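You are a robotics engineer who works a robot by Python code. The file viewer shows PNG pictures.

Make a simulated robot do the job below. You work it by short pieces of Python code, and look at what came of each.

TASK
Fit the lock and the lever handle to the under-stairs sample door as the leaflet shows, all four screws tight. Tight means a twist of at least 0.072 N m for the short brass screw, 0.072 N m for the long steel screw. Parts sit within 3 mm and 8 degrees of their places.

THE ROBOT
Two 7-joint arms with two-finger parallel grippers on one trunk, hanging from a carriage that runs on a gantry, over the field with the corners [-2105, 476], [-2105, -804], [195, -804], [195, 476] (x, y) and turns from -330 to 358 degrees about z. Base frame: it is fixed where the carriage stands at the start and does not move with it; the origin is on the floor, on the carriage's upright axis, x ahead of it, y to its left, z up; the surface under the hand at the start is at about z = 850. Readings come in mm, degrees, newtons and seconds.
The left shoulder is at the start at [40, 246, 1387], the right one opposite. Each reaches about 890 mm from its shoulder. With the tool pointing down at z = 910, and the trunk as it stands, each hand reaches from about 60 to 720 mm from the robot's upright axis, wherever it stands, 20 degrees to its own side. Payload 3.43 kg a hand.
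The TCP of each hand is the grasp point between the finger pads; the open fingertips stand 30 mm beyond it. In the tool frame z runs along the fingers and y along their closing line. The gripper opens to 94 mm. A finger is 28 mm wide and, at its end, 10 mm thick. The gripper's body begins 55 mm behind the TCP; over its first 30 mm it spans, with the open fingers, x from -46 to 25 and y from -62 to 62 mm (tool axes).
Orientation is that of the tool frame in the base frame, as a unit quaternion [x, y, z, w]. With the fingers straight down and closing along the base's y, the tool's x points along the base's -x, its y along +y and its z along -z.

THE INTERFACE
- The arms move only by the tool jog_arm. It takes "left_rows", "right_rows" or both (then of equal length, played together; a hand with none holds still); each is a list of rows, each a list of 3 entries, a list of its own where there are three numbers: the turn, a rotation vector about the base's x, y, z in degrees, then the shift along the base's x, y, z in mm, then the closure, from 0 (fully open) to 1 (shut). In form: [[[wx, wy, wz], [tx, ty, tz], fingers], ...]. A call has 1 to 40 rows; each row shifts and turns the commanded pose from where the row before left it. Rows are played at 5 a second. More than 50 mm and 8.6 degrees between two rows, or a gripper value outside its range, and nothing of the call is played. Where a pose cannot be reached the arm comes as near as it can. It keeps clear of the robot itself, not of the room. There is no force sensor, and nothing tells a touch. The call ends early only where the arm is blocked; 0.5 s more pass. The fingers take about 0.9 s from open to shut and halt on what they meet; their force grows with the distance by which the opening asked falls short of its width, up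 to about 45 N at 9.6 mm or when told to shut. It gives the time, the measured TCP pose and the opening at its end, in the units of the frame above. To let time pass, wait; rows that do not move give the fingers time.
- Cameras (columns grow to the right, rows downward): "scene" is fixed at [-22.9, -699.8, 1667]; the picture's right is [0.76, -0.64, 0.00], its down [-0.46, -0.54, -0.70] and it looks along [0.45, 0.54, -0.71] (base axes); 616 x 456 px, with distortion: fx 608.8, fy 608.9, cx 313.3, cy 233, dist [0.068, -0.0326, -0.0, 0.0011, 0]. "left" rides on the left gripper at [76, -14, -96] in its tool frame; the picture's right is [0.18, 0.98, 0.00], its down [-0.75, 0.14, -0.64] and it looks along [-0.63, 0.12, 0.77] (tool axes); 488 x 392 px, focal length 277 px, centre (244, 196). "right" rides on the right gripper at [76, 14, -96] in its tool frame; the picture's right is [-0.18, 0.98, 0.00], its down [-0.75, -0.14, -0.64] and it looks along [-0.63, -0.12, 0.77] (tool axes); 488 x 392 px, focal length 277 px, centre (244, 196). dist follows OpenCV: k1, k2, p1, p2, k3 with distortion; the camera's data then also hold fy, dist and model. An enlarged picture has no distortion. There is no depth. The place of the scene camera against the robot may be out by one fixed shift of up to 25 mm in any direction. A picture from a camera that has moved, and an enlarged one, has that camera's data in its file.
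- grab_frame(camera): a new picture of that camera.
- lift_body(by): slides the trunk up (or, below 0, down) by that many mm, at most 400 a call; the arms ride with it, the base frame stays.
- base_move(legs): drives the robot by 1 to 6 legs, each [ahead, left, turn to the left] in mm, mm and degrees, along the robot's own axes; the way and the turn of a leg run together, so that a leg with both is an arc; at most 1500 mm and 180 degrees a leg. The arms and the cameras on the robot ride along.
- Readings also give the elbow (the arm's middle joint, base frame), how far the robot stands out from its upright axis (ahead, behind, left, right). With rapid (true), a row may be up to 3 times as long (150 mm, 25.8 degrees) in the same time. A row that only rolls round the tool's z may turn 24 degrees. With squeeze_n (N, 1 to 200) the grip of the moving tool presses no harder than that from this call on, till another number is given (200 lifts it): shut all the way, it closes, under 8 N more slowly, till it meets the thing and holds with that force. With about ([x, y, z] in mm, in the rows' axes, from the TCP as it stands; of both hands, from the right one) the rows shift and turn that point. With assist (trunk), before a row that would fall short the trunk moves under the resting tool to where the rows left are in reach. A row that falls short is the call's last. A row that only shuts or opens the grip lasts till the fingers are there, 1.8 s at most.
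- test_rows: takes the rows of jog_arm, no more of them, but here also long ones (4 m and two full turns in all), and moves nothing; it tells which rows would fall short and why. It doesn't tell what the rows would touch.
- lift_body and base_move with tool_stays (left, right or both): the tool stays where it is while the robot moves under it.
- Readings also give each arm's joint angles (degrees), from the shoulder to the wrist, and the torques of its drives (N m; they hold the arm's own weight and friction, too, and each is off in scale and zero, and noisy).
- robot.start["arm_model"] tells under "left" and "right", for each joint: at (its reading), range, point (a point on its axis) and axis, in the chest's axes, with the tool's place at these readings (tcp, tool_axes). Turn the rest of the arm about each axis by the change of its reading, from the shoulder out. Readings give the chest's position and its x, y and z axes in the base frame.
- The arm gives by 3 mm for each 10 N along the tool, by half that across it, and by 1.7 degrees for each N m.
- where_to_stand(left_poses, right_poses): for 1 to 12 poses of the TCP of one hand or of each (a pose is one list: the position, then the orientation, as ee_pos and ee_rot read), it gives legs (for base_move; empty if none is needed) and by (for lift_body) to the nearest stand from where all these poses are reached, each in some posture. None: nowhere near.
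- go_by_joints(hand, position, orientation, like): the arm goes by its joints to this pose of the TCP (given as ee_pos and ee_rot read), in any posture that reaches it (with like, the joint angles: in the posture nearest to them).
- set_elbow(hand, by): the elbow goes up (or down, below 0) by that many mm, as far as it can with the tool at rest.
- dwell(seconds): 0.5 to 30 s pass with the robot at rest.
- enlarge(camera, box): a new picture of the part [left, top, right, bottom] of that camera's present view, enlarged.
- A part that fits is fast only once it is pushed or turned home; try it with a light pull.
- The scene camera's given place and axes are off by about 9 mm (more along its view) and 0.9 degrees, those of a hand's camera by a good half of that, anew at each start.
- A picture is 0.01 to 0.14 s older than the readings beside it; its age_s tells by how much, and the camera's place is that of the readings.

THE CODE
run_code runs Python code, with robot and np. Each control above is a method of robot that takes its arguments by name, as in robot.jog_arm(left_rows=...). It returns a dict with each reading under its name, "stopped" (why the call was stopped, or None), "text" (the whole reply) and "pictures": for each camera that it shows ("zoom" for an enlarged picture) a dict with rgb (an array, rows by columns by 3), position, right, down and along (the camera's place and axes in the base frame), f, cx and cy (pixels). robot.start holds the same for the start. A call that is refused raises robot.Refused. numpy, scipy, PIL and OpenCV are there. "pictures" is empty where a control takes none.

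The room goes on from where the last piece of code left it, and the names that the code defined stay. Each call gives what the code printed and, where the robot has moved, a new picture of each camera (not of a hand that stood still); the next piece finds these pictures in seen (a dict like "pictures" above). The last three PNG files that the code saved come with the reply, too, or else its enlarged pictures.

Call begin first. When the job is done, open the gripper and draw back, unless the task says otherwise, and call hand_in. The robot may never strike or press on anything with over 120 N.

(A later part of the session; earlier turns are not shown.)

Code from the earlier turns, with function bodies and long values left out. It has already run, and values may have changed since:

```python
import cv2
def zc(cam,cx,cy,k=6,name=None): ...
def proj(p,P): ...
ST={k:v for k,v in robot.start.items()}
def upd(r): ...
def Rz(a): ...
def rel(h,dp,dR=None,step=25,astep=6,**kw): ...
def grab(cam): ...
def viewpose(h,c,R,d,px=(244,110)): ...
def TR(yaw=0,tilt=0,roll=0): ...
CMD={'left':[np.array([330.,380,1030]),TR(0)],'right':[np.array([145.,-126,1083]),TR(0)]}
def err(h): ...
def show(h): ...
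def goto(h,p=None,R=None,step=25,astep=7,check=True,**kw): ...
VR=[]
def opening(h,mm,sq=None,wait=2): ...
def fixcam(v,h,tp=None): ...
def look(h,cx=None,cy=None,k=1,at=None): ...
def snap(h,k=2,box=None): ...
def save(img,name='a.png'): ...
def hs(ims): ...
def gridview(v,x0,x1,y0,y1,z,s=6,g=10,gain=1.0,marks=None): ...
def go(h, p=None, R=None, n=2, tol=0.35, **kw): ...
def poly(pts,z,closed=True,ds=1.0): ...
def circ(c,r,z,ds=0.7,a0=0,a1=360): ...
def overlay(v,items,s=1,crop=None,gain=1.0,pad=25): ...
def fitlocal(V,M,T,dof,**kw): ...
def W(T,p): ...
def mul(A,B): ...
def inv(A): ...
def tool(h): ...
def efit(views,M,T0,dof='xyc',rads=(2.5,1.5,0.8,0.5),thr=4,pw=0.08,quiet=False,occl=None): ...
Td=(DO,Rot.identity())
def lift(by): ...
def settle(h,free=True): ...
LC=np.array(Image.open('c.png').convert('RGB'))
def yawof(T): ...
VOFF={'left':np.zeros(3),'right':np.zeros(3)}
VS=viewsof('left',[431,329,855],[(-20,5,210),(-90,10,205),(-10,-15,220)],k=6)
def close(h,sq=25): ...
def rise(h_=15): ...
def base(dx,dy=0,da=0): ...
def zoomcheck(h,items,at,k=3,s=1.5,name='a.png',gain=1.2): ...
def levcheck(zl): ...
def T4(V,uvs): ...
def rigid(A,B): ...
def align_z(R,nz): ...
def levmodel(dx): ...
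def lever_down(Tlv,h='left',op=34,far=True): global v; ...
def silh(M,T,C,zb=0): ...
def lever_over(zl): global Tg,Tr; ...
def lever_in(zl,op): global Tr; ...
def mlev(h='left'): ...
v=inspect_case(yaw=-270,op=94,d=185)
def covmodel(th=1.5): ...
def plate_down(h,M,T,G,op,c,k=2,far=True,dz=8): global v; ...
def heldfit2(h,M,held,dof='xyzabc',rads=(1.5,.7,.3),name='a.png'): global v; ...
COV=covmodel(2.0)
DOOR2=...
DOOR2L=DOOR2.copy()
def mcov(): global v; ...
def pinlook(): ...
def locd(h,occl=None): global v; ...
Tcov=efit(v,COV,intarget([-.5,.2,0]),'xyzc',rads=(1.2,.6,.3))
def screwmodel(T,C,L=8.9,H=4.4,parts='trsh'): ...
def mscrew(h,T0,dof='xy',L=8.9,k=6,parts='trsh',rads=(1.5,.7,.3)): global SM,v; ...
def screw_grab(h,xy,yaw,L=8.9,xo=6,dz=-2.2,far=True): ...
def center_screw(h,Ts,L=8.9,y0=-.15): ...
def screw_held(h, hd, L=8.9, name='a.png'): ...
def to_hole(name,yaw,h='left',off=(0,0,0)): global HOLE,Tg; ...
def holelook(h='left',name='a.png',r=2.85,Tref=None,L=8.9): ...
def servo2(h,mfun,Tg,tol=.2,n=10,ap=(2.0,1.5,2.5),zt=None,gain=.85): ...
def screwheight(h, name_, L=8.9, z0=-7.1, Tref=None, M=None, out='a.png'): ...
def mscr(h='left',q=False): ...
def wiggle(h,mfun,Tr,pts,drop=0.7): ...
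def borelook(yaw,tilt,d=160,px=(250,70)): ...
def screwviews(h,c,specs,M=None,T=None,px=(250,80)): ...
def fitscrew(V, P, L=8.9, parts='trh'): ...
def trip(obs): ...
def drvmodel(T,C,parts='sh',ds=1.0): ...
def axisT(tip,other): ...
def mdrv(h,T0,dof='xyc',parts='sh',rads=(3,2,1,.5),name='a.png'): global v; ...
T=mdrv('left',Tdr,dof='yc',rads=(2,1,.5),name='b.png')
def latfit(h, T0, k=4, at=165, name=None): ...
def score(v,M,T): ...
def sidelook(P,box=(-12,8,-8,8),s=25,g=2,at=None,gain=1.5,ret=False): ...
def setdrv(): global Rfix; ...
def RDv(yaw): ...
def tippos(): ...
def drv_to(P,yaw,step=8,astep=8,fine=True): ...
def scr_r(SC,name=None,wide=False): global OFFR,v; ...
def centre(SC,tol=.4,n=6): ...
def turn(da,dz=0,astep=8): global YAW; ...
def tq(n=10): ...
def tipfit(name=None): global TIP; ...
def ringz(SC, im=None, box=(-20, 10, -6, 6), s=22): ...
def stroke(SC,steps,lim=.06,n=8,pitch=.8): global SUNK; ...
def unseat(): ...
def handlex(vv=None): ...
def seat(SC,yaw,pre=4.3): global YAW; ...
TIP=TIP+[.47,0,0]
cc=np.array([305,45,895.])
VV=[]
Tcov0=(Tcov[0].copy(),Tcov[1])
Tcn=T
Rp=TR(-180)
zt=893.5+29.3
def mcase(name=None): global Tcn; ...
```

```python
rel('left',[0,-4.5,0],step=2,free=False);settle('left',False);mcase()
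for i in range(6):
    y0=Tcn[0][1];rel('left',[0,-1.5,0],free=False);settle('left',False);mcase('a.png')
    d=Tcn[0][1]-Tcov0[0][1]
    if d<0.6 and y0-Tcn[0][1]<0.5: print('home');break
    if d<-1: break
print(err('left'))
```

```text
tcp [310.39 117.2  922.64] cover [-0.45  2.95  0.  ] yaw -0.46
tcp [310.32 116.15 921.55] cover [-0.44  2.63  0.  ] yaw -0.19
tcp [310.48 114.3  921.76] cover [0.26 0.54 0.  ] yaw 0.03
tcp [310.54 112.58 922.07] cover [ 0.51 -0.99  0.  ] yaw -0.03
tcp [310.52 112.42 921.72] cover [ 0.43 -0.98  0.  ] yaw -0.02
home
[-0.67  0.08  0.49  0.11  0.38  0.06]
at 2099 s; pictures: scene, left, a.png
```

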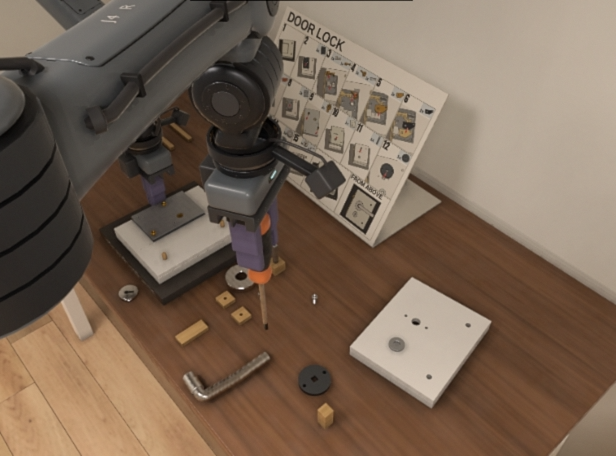

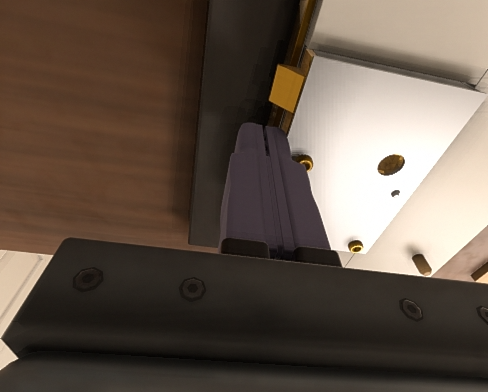

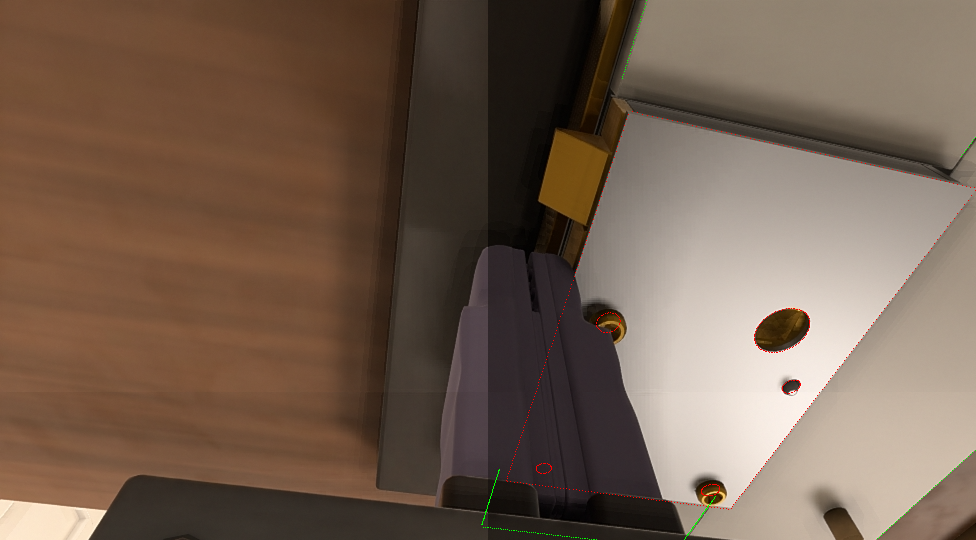

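```python
rel('left',[0,6,0],step=3,free=False);rel('left',[0,0,50],step=15);opening('left',60);VV=[]
for yaw in (-180,-90,0):
    R=TR(yaw,0);p=viewpose('left',np.array([305,60,895.]),R,250,(244,105))
    try: goto('left',p,R)
    except RuntimeError as e: print(e);continue
    settle('left');locd('left');VV.append(v);print(VOFF['left'])
Tcn=efit(VV,COV,Tcn,'xyc',rads=(2,1,.5,.3));print(Tcn[0]-Tcov0[0],yawof(Tcn))
save(hs([gridview(x,240,370,15,120,899,4,10,1.4) for x in VV]),'b.png')
```

```text
[1.38 0.39 2.73]
[-1.28 -1.01  0.89]
[-1.52 -0.63 -1.3 ]
  fit [250.64  26.71 898.02] rot [ 0.    0.   -0.11] n 1273 / 1884 in0.2: 0.44
[ 0.19 -0.71  0.  ] -0.11318991630711107
at 2112 s; pictures: scene, left, b.png
```

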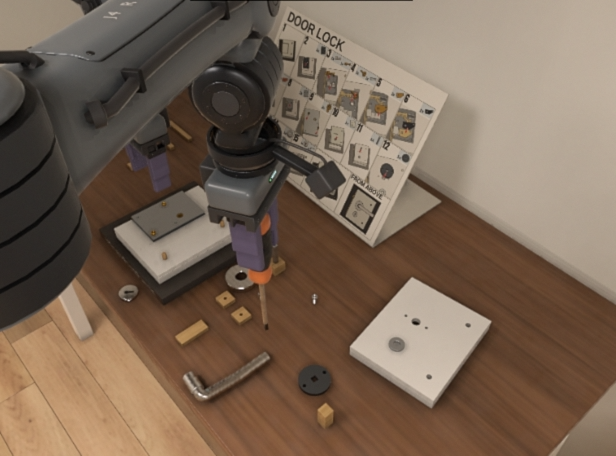

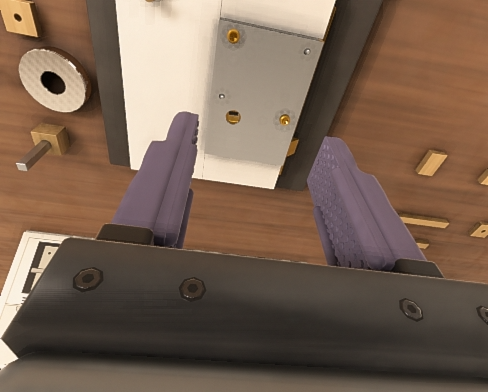

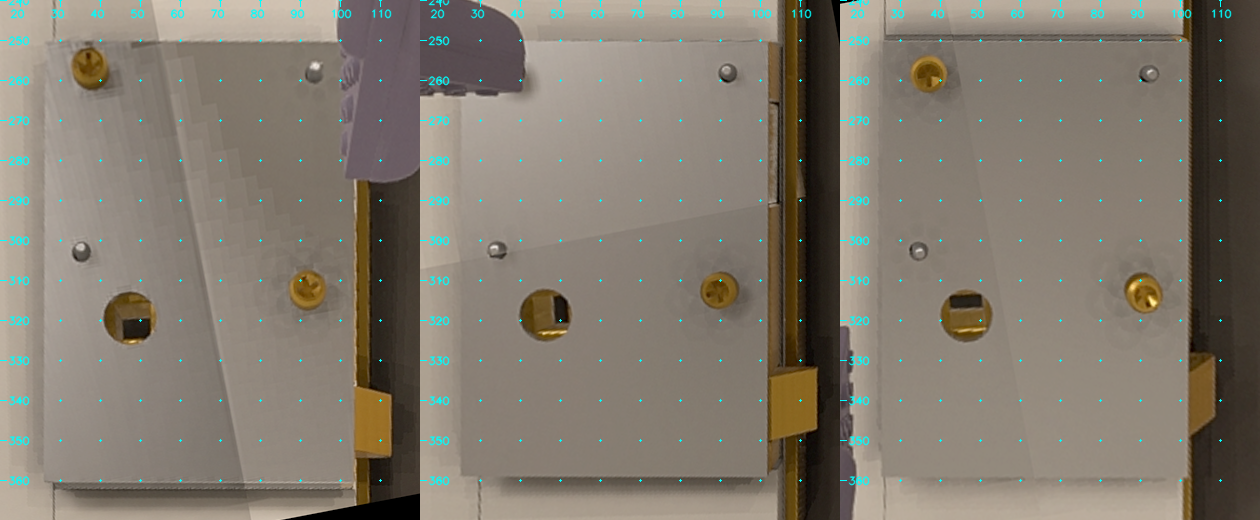

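```python
Tcov=Tcn
print(len(VR),[np.round(x['position']) for x in VR])
ims=[]
for x in VR:
    uv=proj(x,[473,-400,870]);H_,W_=x['rgb'].shape[:2]
    if 0<uv[0]<W_ and 0<uv[1]<520 and (np.array([473,-400,870])-x['position'])@x['along']>0: ims.append(gridview(x,340,610,-540,-260,872,2.2,20,1.2))
print(len(ims));save(hs(ims[:2]),'a.png')
z=zc('scene',420,345,3);save(cv2.resize(z['rgb'],None,fx=1.5,fy=1.5),'b.png')
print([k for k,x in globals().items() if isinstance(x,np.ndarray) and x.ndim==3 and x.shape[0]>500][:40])
import os;print(sorted([f for f in os.listdir('.') if 'zoom' not in f])[:80])
```

```text
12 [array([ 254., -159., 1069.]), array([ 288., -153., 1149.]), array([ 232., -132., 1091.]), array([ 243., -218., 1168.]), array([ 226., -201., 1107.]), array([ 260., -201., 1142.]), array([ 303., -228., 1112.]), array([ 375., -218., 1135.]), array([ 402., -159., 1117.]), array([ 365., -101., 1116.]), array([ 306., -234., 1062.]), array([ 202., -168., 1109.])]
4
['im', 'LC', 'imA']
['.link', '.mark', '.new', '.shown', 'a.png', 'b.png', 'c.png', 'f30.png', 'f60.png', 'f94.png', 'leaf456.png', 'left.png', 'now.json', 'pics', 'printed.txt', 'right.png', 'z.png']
at 2112 s; pictures: a.png, b.png
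```

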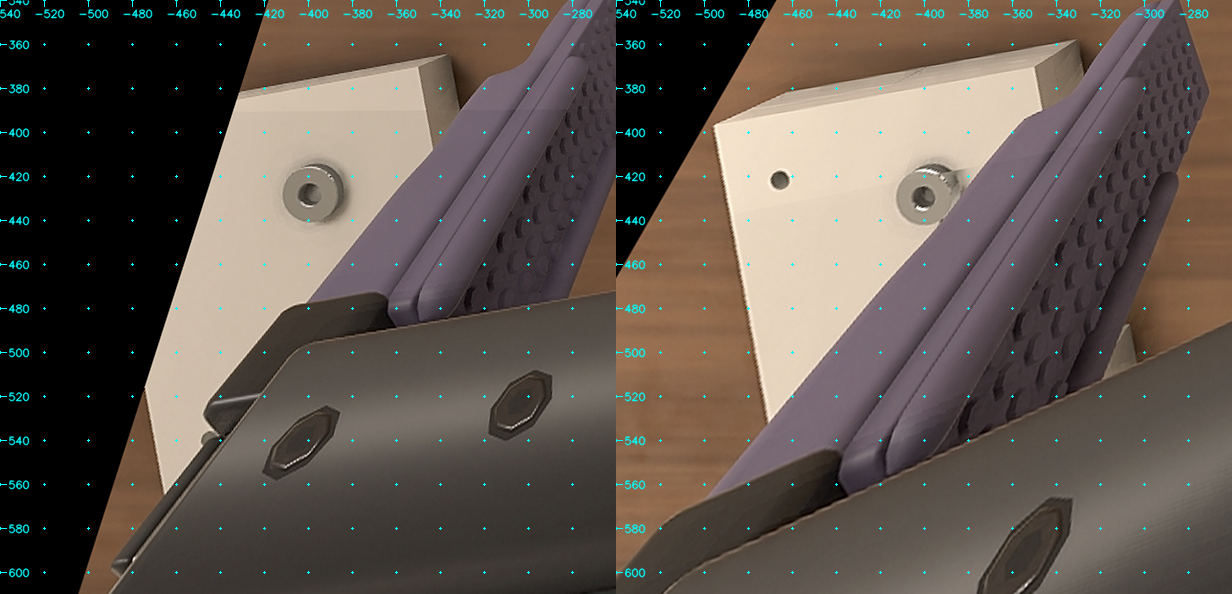

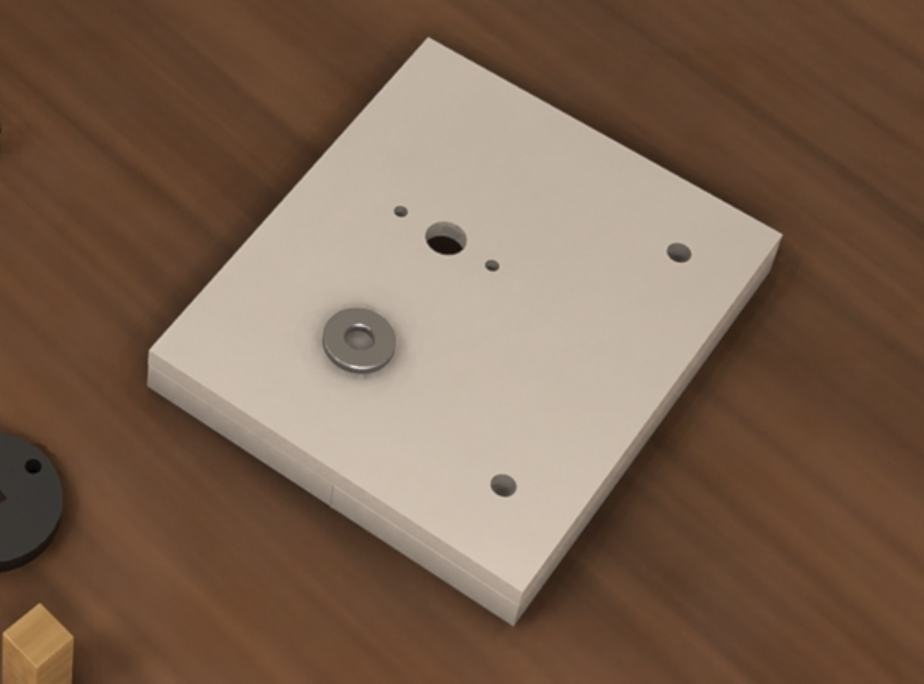

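```python
print(LC.shape);save(LC if LC.shape[1]<1500 else cv2.resize(LC,None,fx=1400/LC.shape[1],fy=1400/LC.shape[1],interpolation=cv2.INTER_AREA),'a.png')
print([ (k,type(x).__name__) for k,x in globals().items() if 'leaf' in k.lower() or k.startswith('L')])
```

```text
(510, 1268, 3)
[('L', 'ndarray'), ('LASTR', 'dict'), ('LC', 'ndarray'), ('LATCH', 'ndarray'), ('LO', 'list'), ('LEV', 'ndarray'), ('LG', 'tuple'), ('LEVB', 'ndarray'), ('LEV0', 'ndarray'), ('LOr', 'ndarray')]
at 2112 s; pictures: a.png
```

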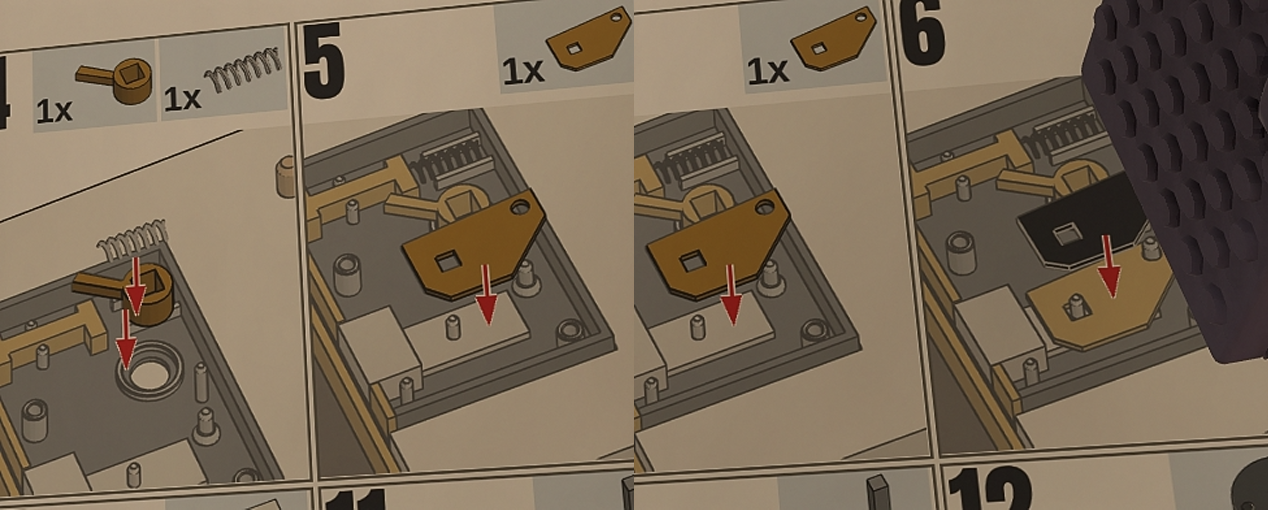

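```python
opening('left',92)
goto('left',CMD['left'][0]+[0,40,70],TR(-90));
R=TR(-180,72);p=viewpose('left',[585,20,935],R,330,(244,110));print(p)
goto('left',[330,80,1090],TR(-180,20));goto('left',p,R);settle('left');show('left')
vv=snap('left');save(vv['rgb'][:540],'a.png')
```

```text
[ 402.5    28.88 1047.13]
left cmd [ 403.71   28.64 1046.76] err [-0.01 -0.14 -0.16 -0.17 -0.01  0.16] open 91.3 q [  76  -14 -129   75  -61  -76    9]
at 2122 s; pictures: scene, left, a.png
```

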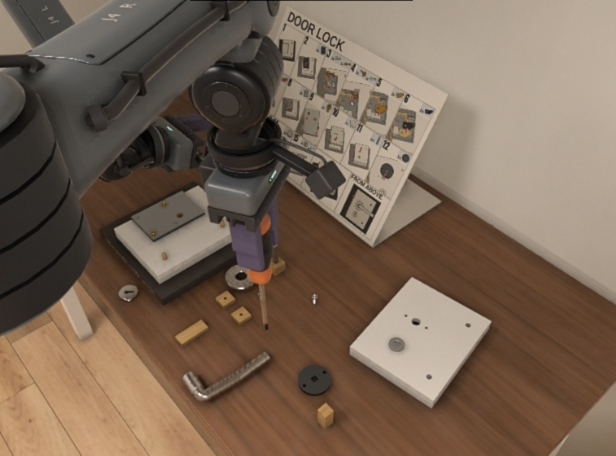

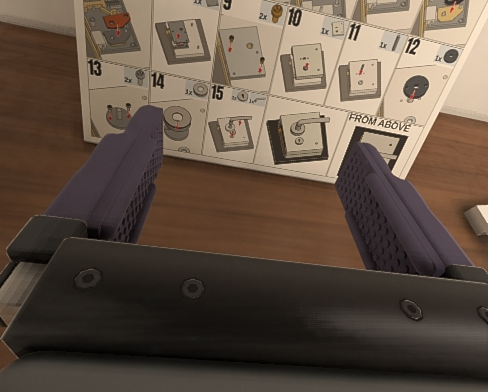

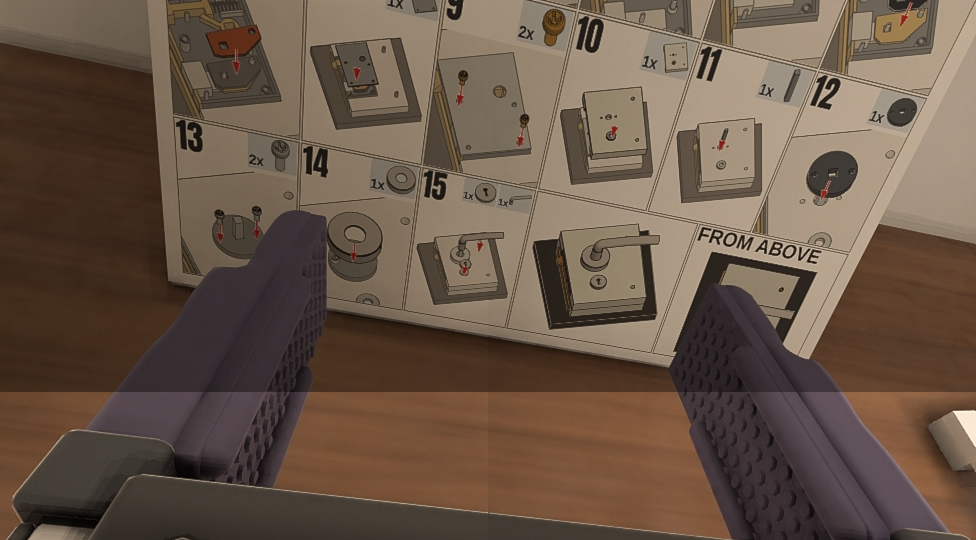

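```python
LF={}
for nm,(cx,cy) in dict(s10=(305,55),s11=(365,70),s12=(420,85),s14=(180,115),s15=(235,125),fin=(300,135)).items():
    LF[nm]=zc('left',cx,cy,4.5)['rgb']
g=lambda x:(255*(x/255.)**(1/1.4)).astype(np.uint8)
save(g(hs([LF['s10'],LF['s11'],LF['s12']])),'a.png');save(g(hs([LF['s14'],LF['s15'],LF['fin']])),'b.png')
rel('left',[0,-70,-25],step=15);settle('left')
LF['above']=look('left',k=4,at=[565,-165,900])['rgb'];save(g(hs([grab('left')['rgb'],LF['above']])),'c.png')
```

```text
at 2124 s; pictures: scene, left, a.png, b.png, c.png
```

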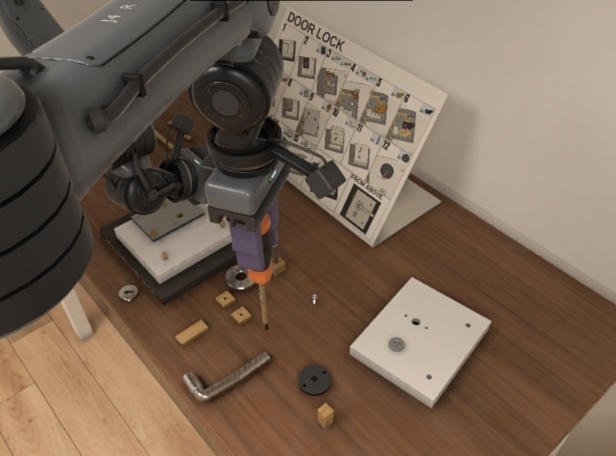

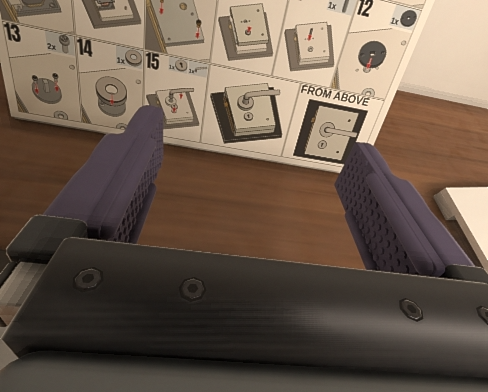

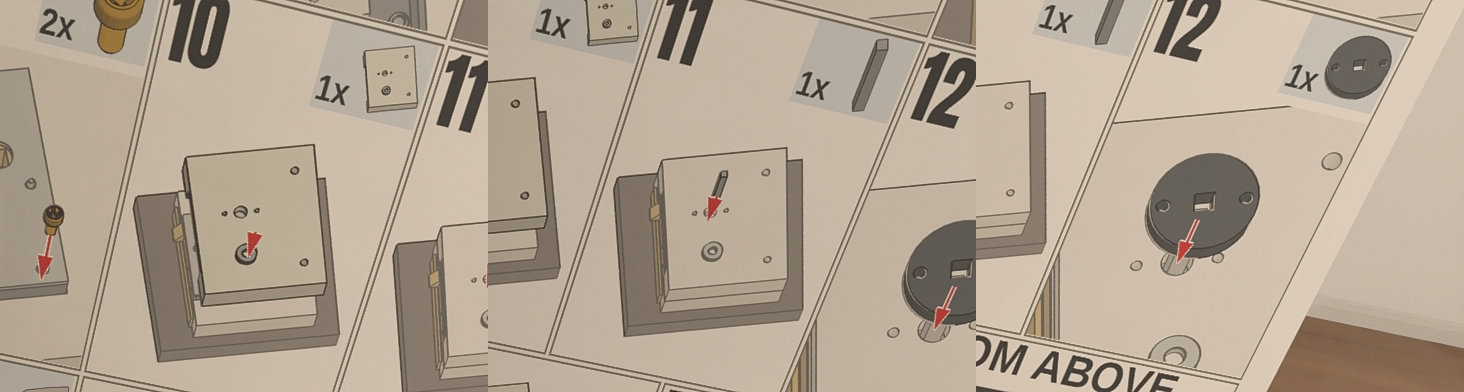

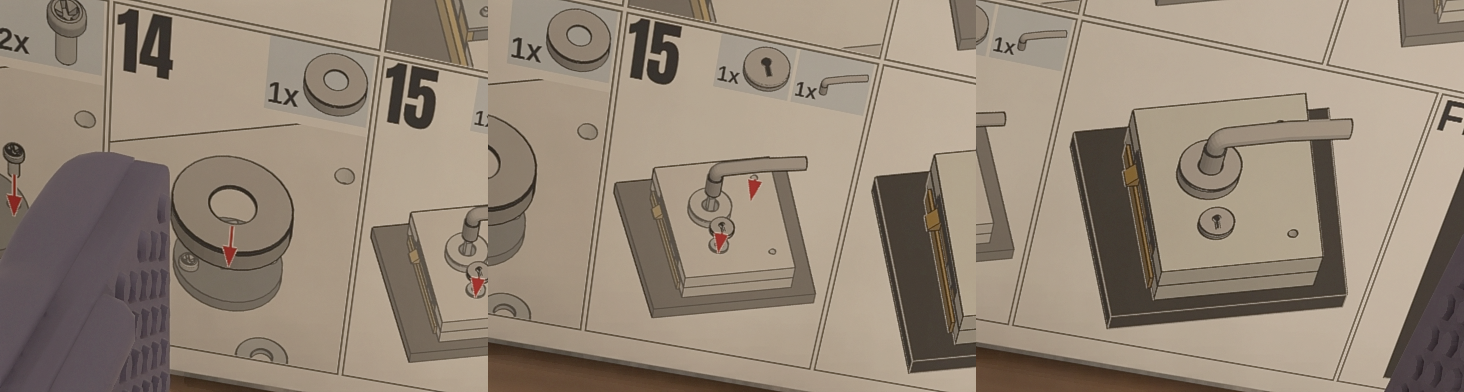

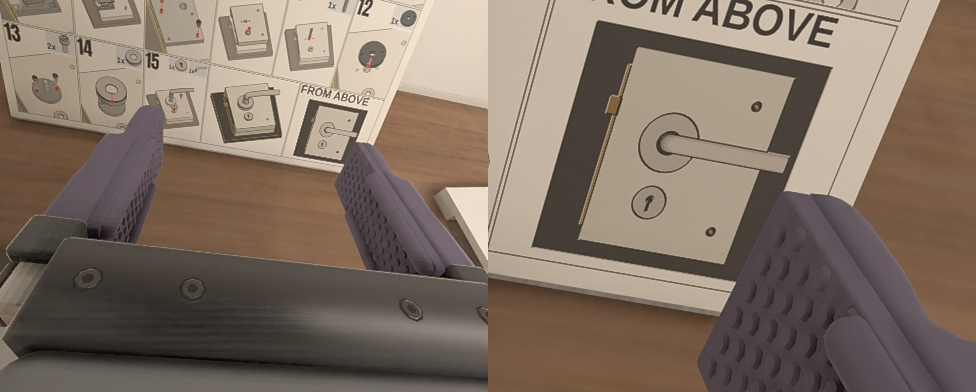

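```python
goto('left',[330,80,1090],TR(-180,20));goto('left',[300,130,1100],TR(-130))
goto('right',[200,-330,1220],RDv(120))
base(50,-340,0);lift(-60)
print(ST['right_ee_pos'],ST['left_ee_pos'])
cS=np.array([470,-410,872.]);VS=[]
for yaw,d in [(-130,300),(-190,300),(-60,300)]:
    R=TR(yaw,0);p=viewpose('left',cS,R,d,(244,105))
    try: goto('left',p,R)
    except RuntimeError as e: print(yaw,e);continue
    settle('left');VS.append(snap('left'));show('left')
save(hs([gridview(x,350,600,-520,-290,872,2,20,1.2) for x in VS]),'a.png')
```

```text
STOPPED right None ['right hand out of reach, approached as far as the arm can: row 1 (row 1: joint 3, 5 at its end (1 is at the shoulder); short by 10.0 mm and 0.0 degrees)']
 cmd [ 200. -330. 1220.] read [223.2, -329.8, 1204.8]
Traceback (most recent call last):
  File "code190", line 2, in <module>
    goto('right',[200,-330,1220],RDv(120))
    ~~~~^^^^^^^^^^^^^^^^^^^^^^^^^^^^^^^^^^
  File "code21", line 30, in goto
    return play(h,rows,**kw)
  File "code71", line 5, in play
    r=_play(h,rows,**kw)
  File "code32", line 22, in play
    raise RuntimeError('stopped')
RuntimeError: stopped
at 2129 s; pictures: scene, right, left
```

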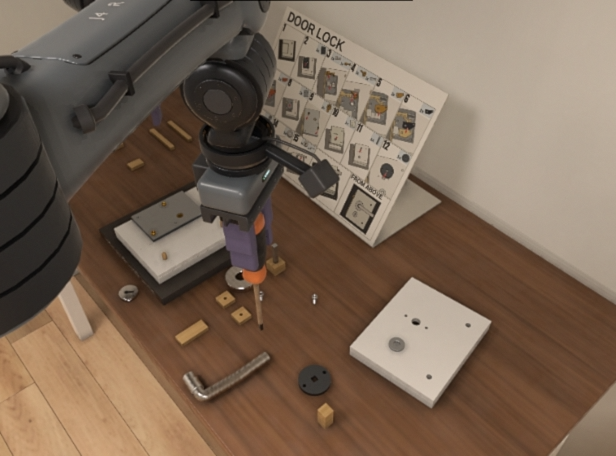

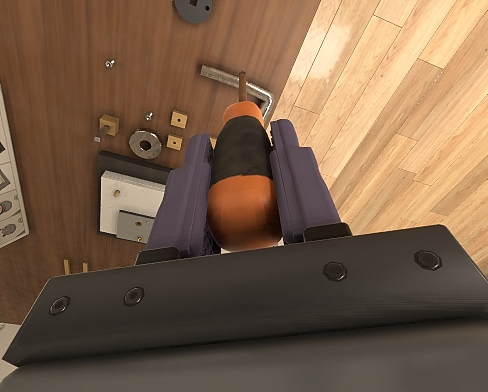

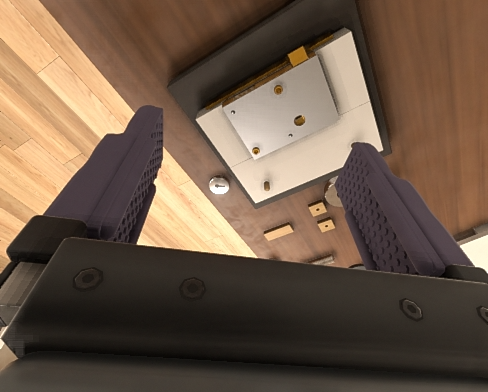

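```python
goto('right',[250,-350,1195],RDv(120),step=10);show('right')
base(50,-340,0);lift(-40)
print(ST['right_ee_pos'],ST['left_ee_pos'])
cS=np.array([470,-410,872.]);VS=[]
for yaw,d in [(-130,300),(-190,300),(-60,300)]:
    R=TR(yaw,0);p=viewpose('left',cS,R,d,(244,105))
    try: goto('left',p,R)
    except RuntimeError as e: print(yaw,e);continue
    settle('left');VS.append(snap('left'));show('left')
save(hs([gridview(x,350,600,-520,-290,872,2,20,1.2) for x in VS]),'a.png')
```

```text
right cmd [ 250.94 -348.88 1193.41] err [ 0.06  0.08 -0.11  0.03 -0.04 -0.  ] open 29.5 q [ 135   78 -140  116  -82    5    5]
chest [-79.4, -234.3, 1451.8] [-82.0, -234.2, 0.1]
[301.7, -686.6, 1154.8] [350.7, -204.7, 1059.8]
-130 not moved: left hand would fall short: row 5 (row 5: joint 2 at its end (1 is at the shoulder); short by 41.0 mm and 0.0 degrees; no clear posture reaches the last pose from here; it does with the tool turned by [1.0, -15.0, 0.0] degrees about the base axes; with assist the robot looks for a place from which the rows are in reach)
-190 not moved: left hand would fall short: row 5, 6 (row 5: joint 2 at its end (1 is at the shoulder); short by 34.0 mm and 8.0 degrees; no clear posture reaches the last pose from here; it does with the tool turned by [-5.0, -30.0, 0.0] degrees about the base axes; with assist the robot looks for a place from which the rows are in reach)
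-60 not moved: left hand would fall short: row 6 (row 6: joint 2 at its end (1 is at the shoulder); short by 19.0 mm and 5.0 degrees; no clear posture reaches the last pose from here; it does with the tool turned by [-4.0, -14.0, 0.0] degrees about the base axes; with assist the robot looks for a place from which the rows are in reach)
Traceback (most recent call last):
  File "code191", line 10, in <module>
    save(hs([gridview(x,350,600,-520,-290,872,2,20,1.2) for x in VS]),'a.png')
         ~~^^^^^^^^^^^^^^^^^^^^^^^^^^^^^^^^^^^^^^^^^^^^^^^^^^^^^^^^^^
  File "code25", line 4, in hs
    H=max(i.shape[0] for i in ims);return np.hstack([np.pad(i,((0,H-i.shape[0]),(0,0),(0,0))) for i in ims])
ValueError: max() iterable argument is empty
at 2134 s; pictures: scene, right, left
```

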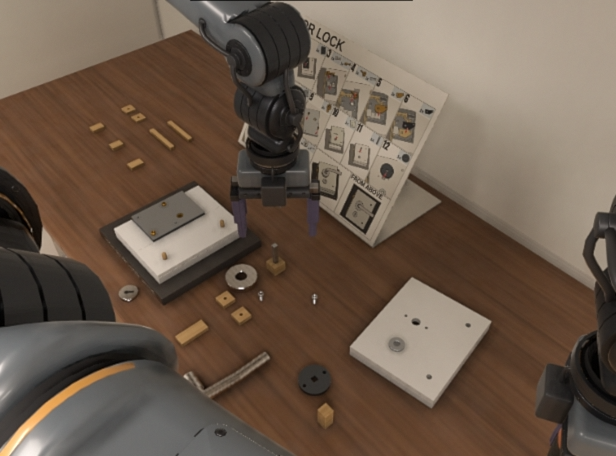

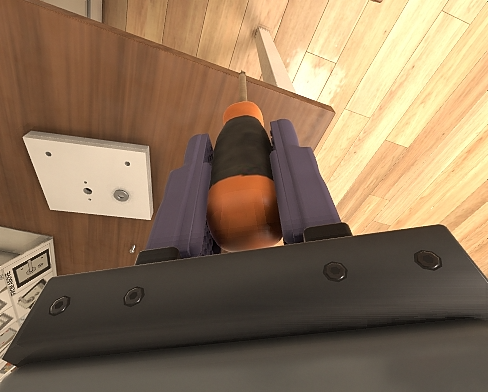

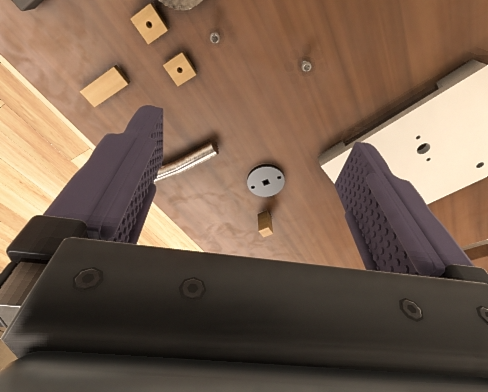

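```python
base(0,-175,0);VS=[]
for yaw,d in [(-130,290),(-190,290),(-60,290)]:
    R=TR(yaw,0);p=viewpose('left',cS,R,d,(244,105))
    try: goto('left',p,R)
    except RuntimeError as e: print(yaw,e);continue
    settle('left');VS.append(snap('left'));show('left')
save(hs([gridview(x,350,600,-520,-290,872,2,20,1.2) for x in VS]),'a.png')
```

```text
chest [-79.9, -407.8, 1414.1] [-82.7, -408.6, 0.0]
left cmd [ 485.23 -382.91 1043.91] err [-0.03 -0.09 -0.11  0.11 -0.04 -0.03] open 91.3 q [  92    0 -117   61  -67   14   23]
left cmd [ 502.67 -411.05 1047.71] err [ 0.33 -0.05  0.29 -0.    0.   -0.04] open 91.3 q [  95   -8 -128   54  -60   26  -33]
left cmd [ 449.86 -385.63 1044.73] err [-0.06  0.13 -0.13  0.04 -0.04  0.  ] open 91.3 q [  89    6 -108   72  -72    4   97]
at 2147 s; pictures: scene, right, left, a.png
```

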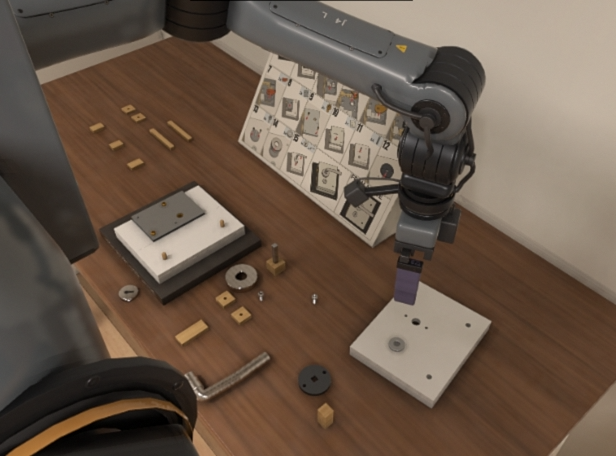

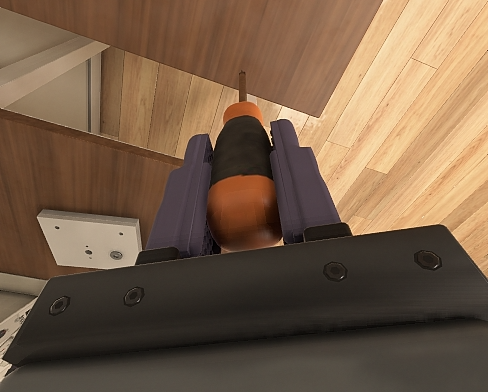

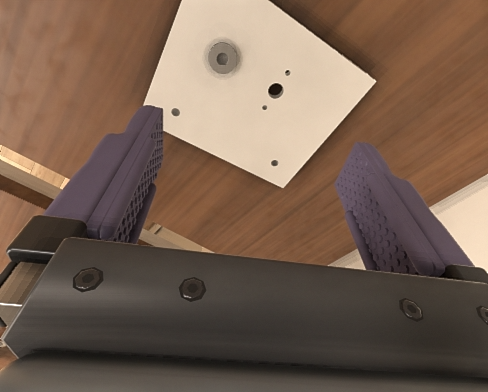

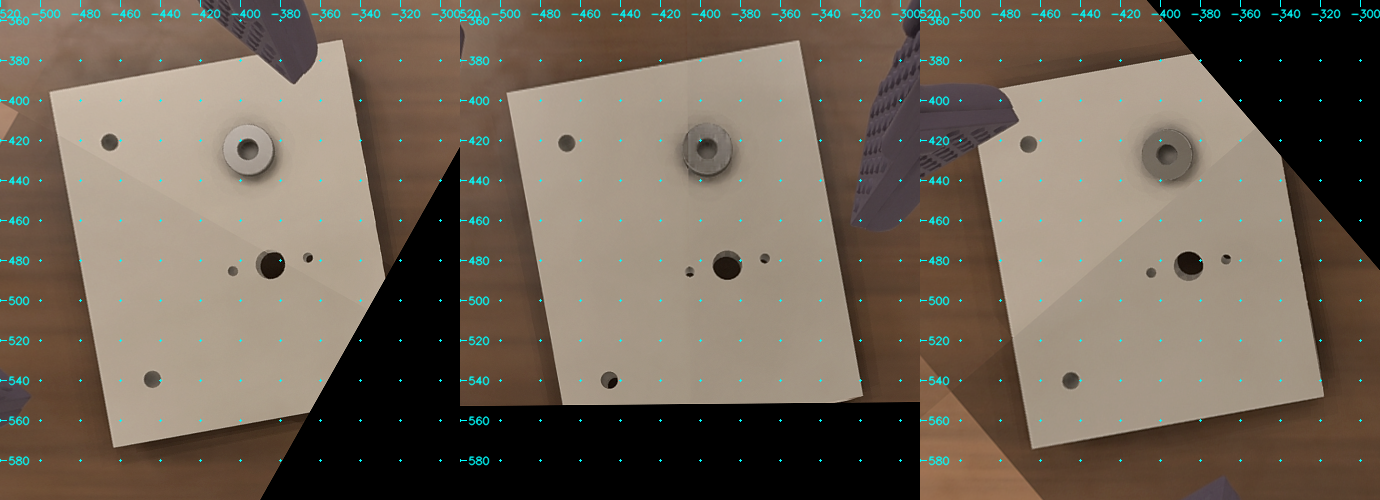

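```python
RECT=poly([(-35.6,-72),(145.3,-72),(145.3,76.85),(-35.6,76.85)],0,ds=1.5)
Tsl=(np.array([396,-495,872.])-Rz(10.1).apply([-35.6,-72,0]),Rz(10.1))
FE=dict(d1=((-5.55,-47.6),4.3),d2=((114.5,-47.4),4.3),sp=((68.8,20.6),7.25),s1=((68.8,1.5),2.5),s2=((68.8,39.8),2.5))
def slabmodel(): return np.vstack([RECT]+[circ(c,r,0,.5) for c,r in FE.values()])
for x in VS:
    T=efit(x,RECT,Tsl,'xyzc',rads=(3,2,1,.5,.3),pw=.03)
    print({k:np.round(fitlocal(x,circ(c,r,0,.4),T,'xy',rads=(1.5,.8,.4))[:2]+c,2) for k,(c,r) in FE.items()})
Tsl=efit(VS,RECT,Tsl,'xyzc',rads=(3,2,1,.5))
Pb=W(Tsl,[11.2,19.7,0]);print(Pb)
R=TR(-80,-28);p=viewpose('left',Pb,R,230,(244,190));print(p)
goto('left',p+[0,0,40],R);goto('left',p,R,step=10);settle('left');vv=snap('left');T=efit(vv,RECT,Tsl,'xyzc',rads=(3,2,1,.5,.3),pw=.03)
TPL=mul(Tsl,mul(inv(T),vv['tool']));save(sidelook(Pb,(-18,14,-20,20),s=20),'a.png');save(overlay(vv,[(RECT,T)])[:540],'b.png')
```

```text
fit [ 418.2  -418.11  872.  ] rot [ 0.    0.   10.19] n 338 / 438 in0.2: 0.97
{'d1': array([ -5.4 , -46.74]), 'd2': array([115.04, -46.72]), 'sp': array([68.87, 21.43]), 's1': array([68.91,  2.45]), 's2': array([68.77, 40.5 ])}
  fit [ 418.5  -419.64  871.76] rot [ 0.    0.   10.18] n 330 / 438 in0.2: 0.98
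{'d1': array([ -5.43, -46.73]), 'd2': array([115.07, -46.83]), 'sp': array([68.87, 21.51]), 's1': array([68.82,  2.47]), 's2': array([68.96, 40.66])}
  fit [ 419.3  -419.01  871.44] rot [ 0.    0.   10.19] n 340 / 438 in0.2: 0.97
{'d1': array([ -5.32, -46.71]), 'd2': array([114.92, -46.74]), 'sp': array([68.92, 21.32]), 's1': array([68.84,  2.31]), 's2': array([68.92, 40.39])}
  fit [ 418.43 -419.56  871.54] rot [ 0.    0.   10.28] n 901 / 1314 in0.2: 0.43
[ 425.93 -398.17  871.54]
[ 396.86 -304.32  913.96]
  fit [ 419.01 -418.79  871.89] rot [ 0.    0.   10.14] n 321 / 438 in0.2: 0.91
at 2150 s; pictures: scene, left, a.png, b.png
```

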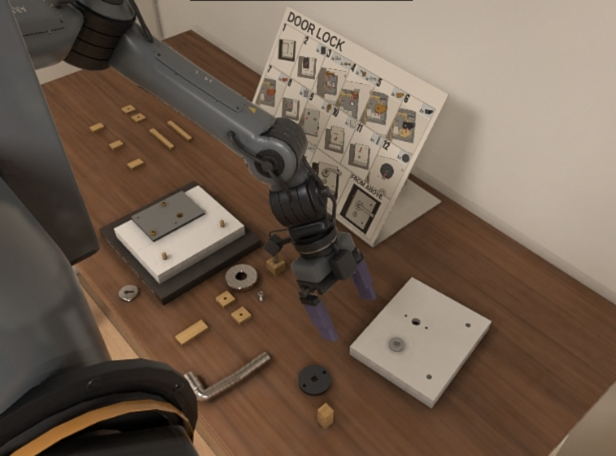

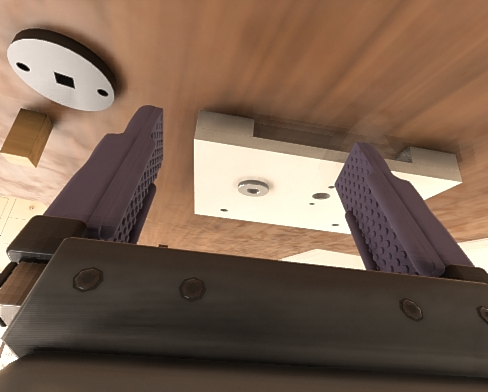

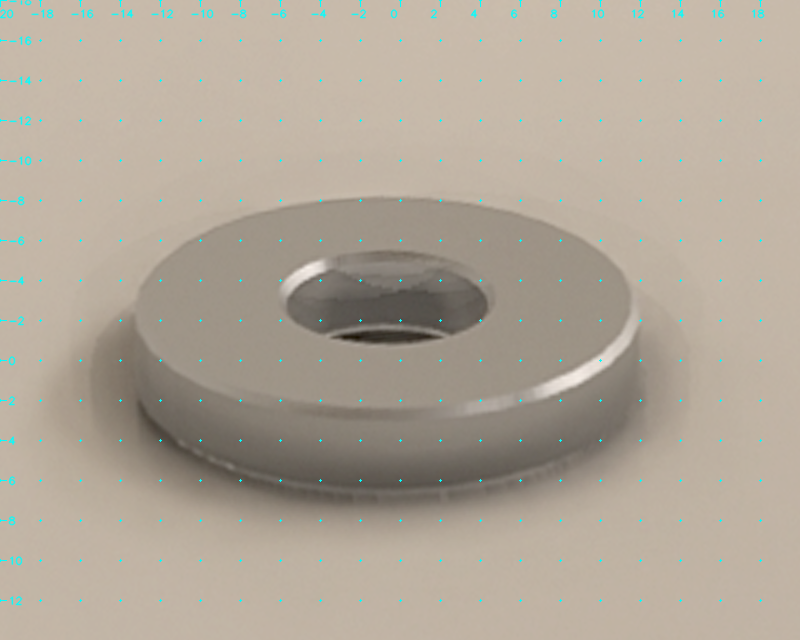

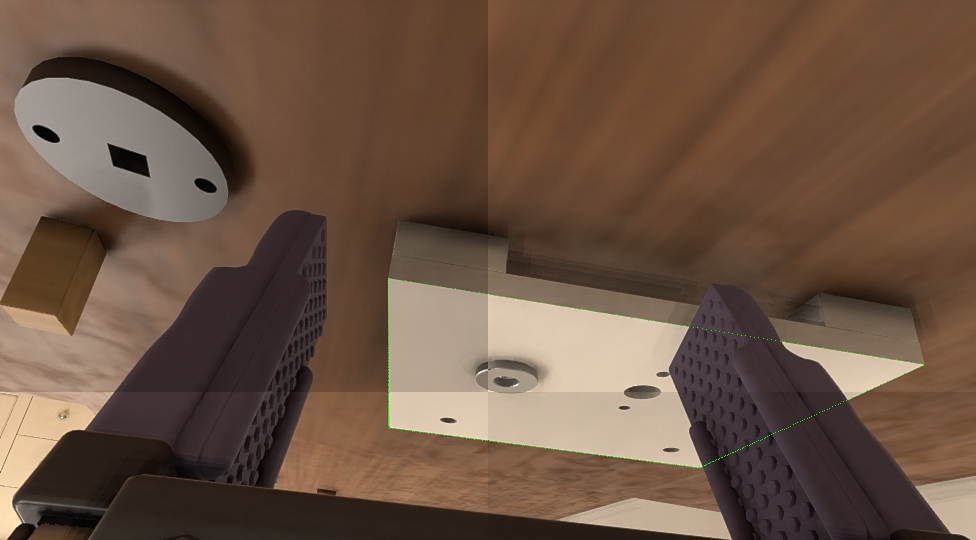

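```python
FE=dict(d1=((-5.4,-46.73),4.3),d2=((115.0,-46.75),4.3),sp=((68.88,21.42),7.25),s1=((68.86,2.41),2.5),s2=((68.88,40.5),2.5))
SLAB=slabmodel();VF=[]
for x in VS+[vv]:
    T=efit(x,SLAB,Tsl,'xyzc',rads=(3,2,1,.5,.3),pw=.03,quiet=True);w=dict(x);fixcam(w,'left',mul(Tsl,mul(inv(T),x['tool'])));VF.append(w)
d=fitlocal(VF,np.vstack([circ((11.7,21),12.2,4.4,.5),circ((11.7,21),5.2,4.4,.5)]),Tsl,'xyz',rads=(1.5,.8,.4));BOSS=np.array([11.7,21,4.4])+d;print('boss',BOSS)
yawS=yawof(Tsl);Rs=TR(yawS-118);Pb=W(Tsl,[BOSS[0],BOSS[1],0])
goto('left',CMD['left'][0]+[0,0,60],TR(-90));opening('left',36)
go('left',Pb+[0,0,29.3+15],Rs);settle('left')
def mslab(T0=None,name=None,dof='xyzc',rads=(2.5,1.5,.8,.4)):
    global v
    v=snap('left');T=efit(v,SLAB,Tsl if T0 is None else T0,dof,rads=rads,pw=.03,quiet=True);hd=mul(inv(v['tool']),T)
    print('boss in tool',W(hd,[BOSS[0],BOSS[1],0]),'rot',(TR(-118)*hd[1]).as_euler('xyz',degrees=True),'open',ST['left_opening'],'sc %.1f'%score(v,SLAB,T))
    if name: save(overlay(v,[(SLAB,T),(circ(BOSS,12.2,BOSS[2],.5),T)])[:540],name)
    return T,hd
T,hd=mslab(name='a.png')
```

```text
boss [11.89 21.48  3.81]
boss in tool [ 1.36  0.13 43.44] rot [ 0.07 -0.07 -0.1 ] open 40.8 sc 7.2
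at 2161 s; pictures: scene, left, a.png
```

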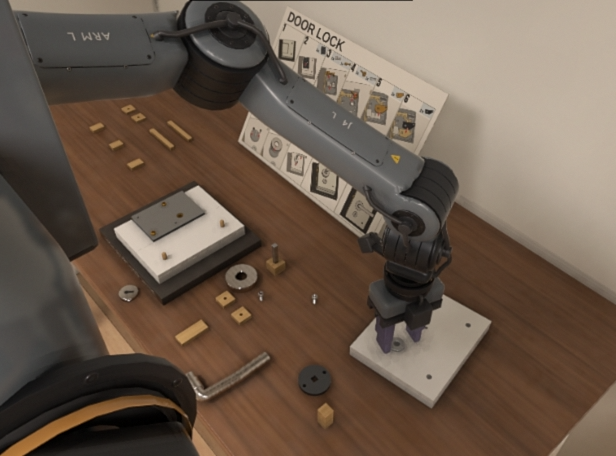

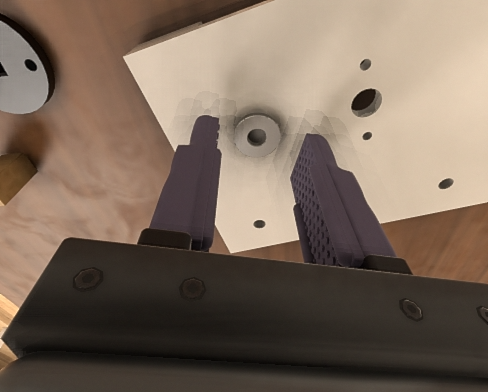

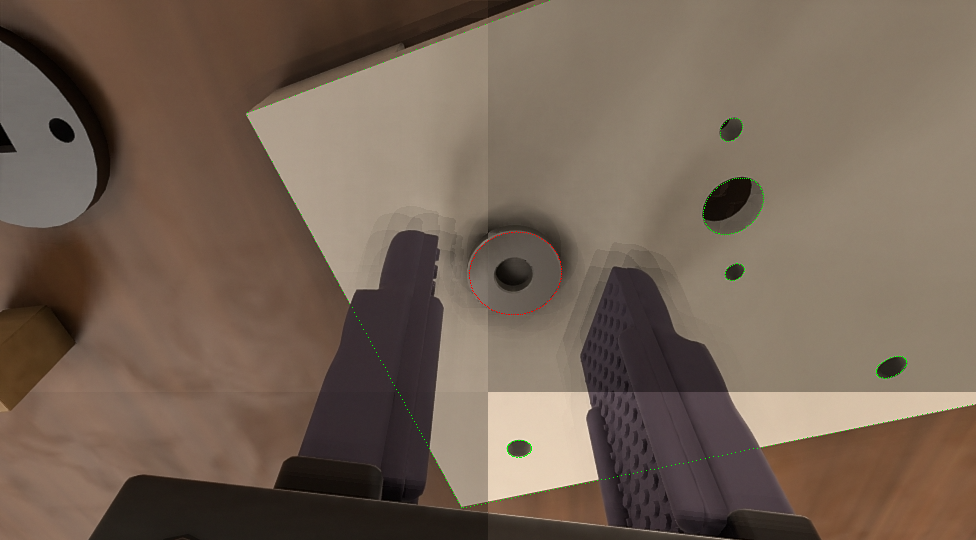

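```python
opening('left',32)
b=W(hd,[BOSS[0],BOSS[1],0]);d=CMD['left'][1].apply([b[0],b[1]+.1,b[2]-29.3-3]);rel('left',d,step=5);settle('left');T,hd=mslab()
for i in range(4):
    b=W(hd,[BOSS[0],BOSS[1],0])
    if abs(b[1])<.4 and abs(b[0])<1: break
    rel('left',CMD['left'][1].apply([b[0]*.7,b[1]*.7,0]));settle('left');T,hd=mslab()
b=W(hd,[BOSS[0],BOSS[1],0]);lift(-(b[2]-29.3));T,hd=mslab();lift(-1);T,hd=mslab(name='a.png')
```

```text
boss in tool [-0.45 -0.83 31.71] rot [ 0.16 -0.16 -0.12] open 31.8 sc 7.1
boss in tool [-0.37 -0.85 31.8 ] rot [ 0.16 -0.16 -0.12] open 31.8 sc 7.1
boss in tool [-0.07  0.39 32.83] rot [ 0.19 -0.19 -0.14] open 31.8 sc 7.2
boss in tool [-0.29  0.72 29.57] rot [ 0.19 -0.19 -0.13] open 31.7 sc 7.0
boss in tool [-0.32  0.69 29.59] rot [ 0.19 -0.19 -0.1 ] open 31.7 sc 7.0
at 2166 s; pictures: scene, right, left, a.png
```

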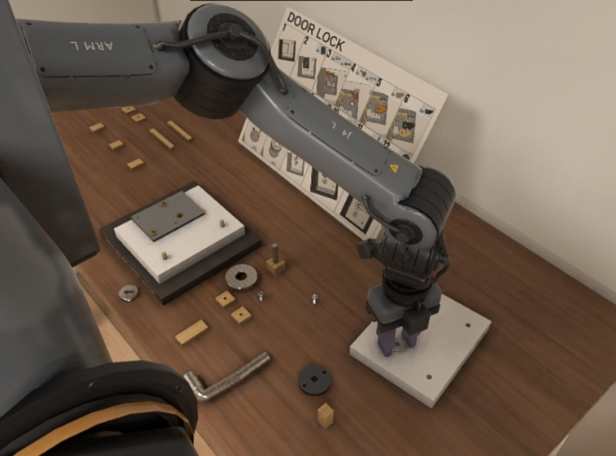

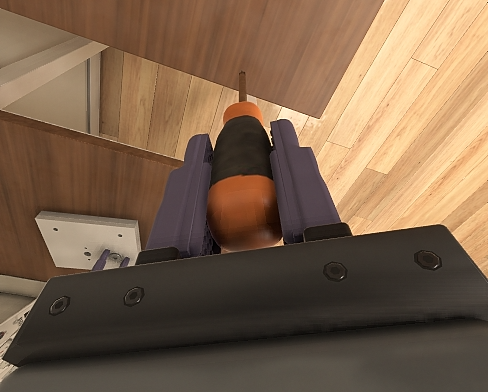

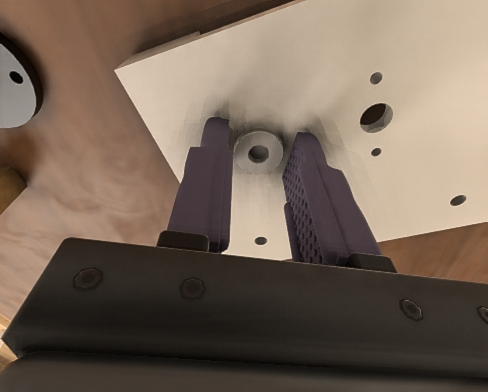

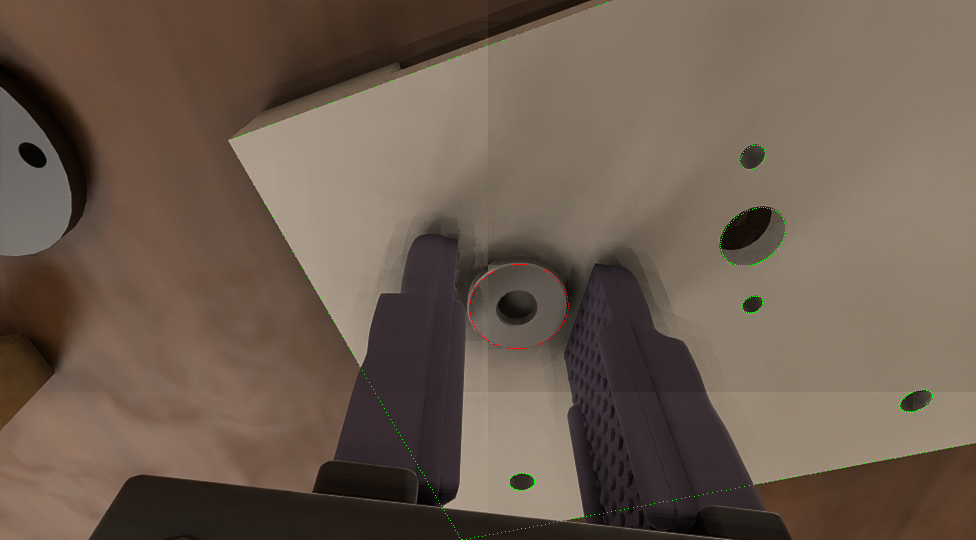

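```python
lift(0.8) if False else None
close('left',45);T,hd=mslab(dof='xyzabc')
for dz in (2,2,3):
    lift(dz);T,hd=mslab(mul(tool('left'),hd),dof='xyzabc')
upd(robot.dwell(seconds=10));T,hd=mslab(mul(tool('left'),hd),dof='xyzabc',name='a.png')
save(cv2.resize(zc('scene',420,350,3.5)['rgb'],None,fx=1.3,fy=1.3),'b.png');print(ST['left_joint torques'])
```

```text
closed left 24.5
boss in tool [-0.36  0.16 29.7 ] rot [ 0.09 -0.21  0.09] open 24.5 sc 7.3
boss in tool [-0.36  0.16 29.68] rot [ 0.12 -0.18  0.08] open 24.5 sc 7.3
boss in tool [-0.36  0.16 29.68] rot [ 0.12 -0.16  0.08] open 24.5 sc 7.2
boss in tool [-0.36  0.16 29.68] rot [ 0.12 -0.17  0.08] open 24.5 sc 7.2
boss in tool [-0.36  0.   29.7 ] rot [ 0.16 -0.16  0.08] open 24.5 sc 7.1
[18.61, -1.24, 5.34, -0.36, 0.27, -0.08, -0.01]
at 2179 s; pictures: scene, right, left, a.png, b.png
```

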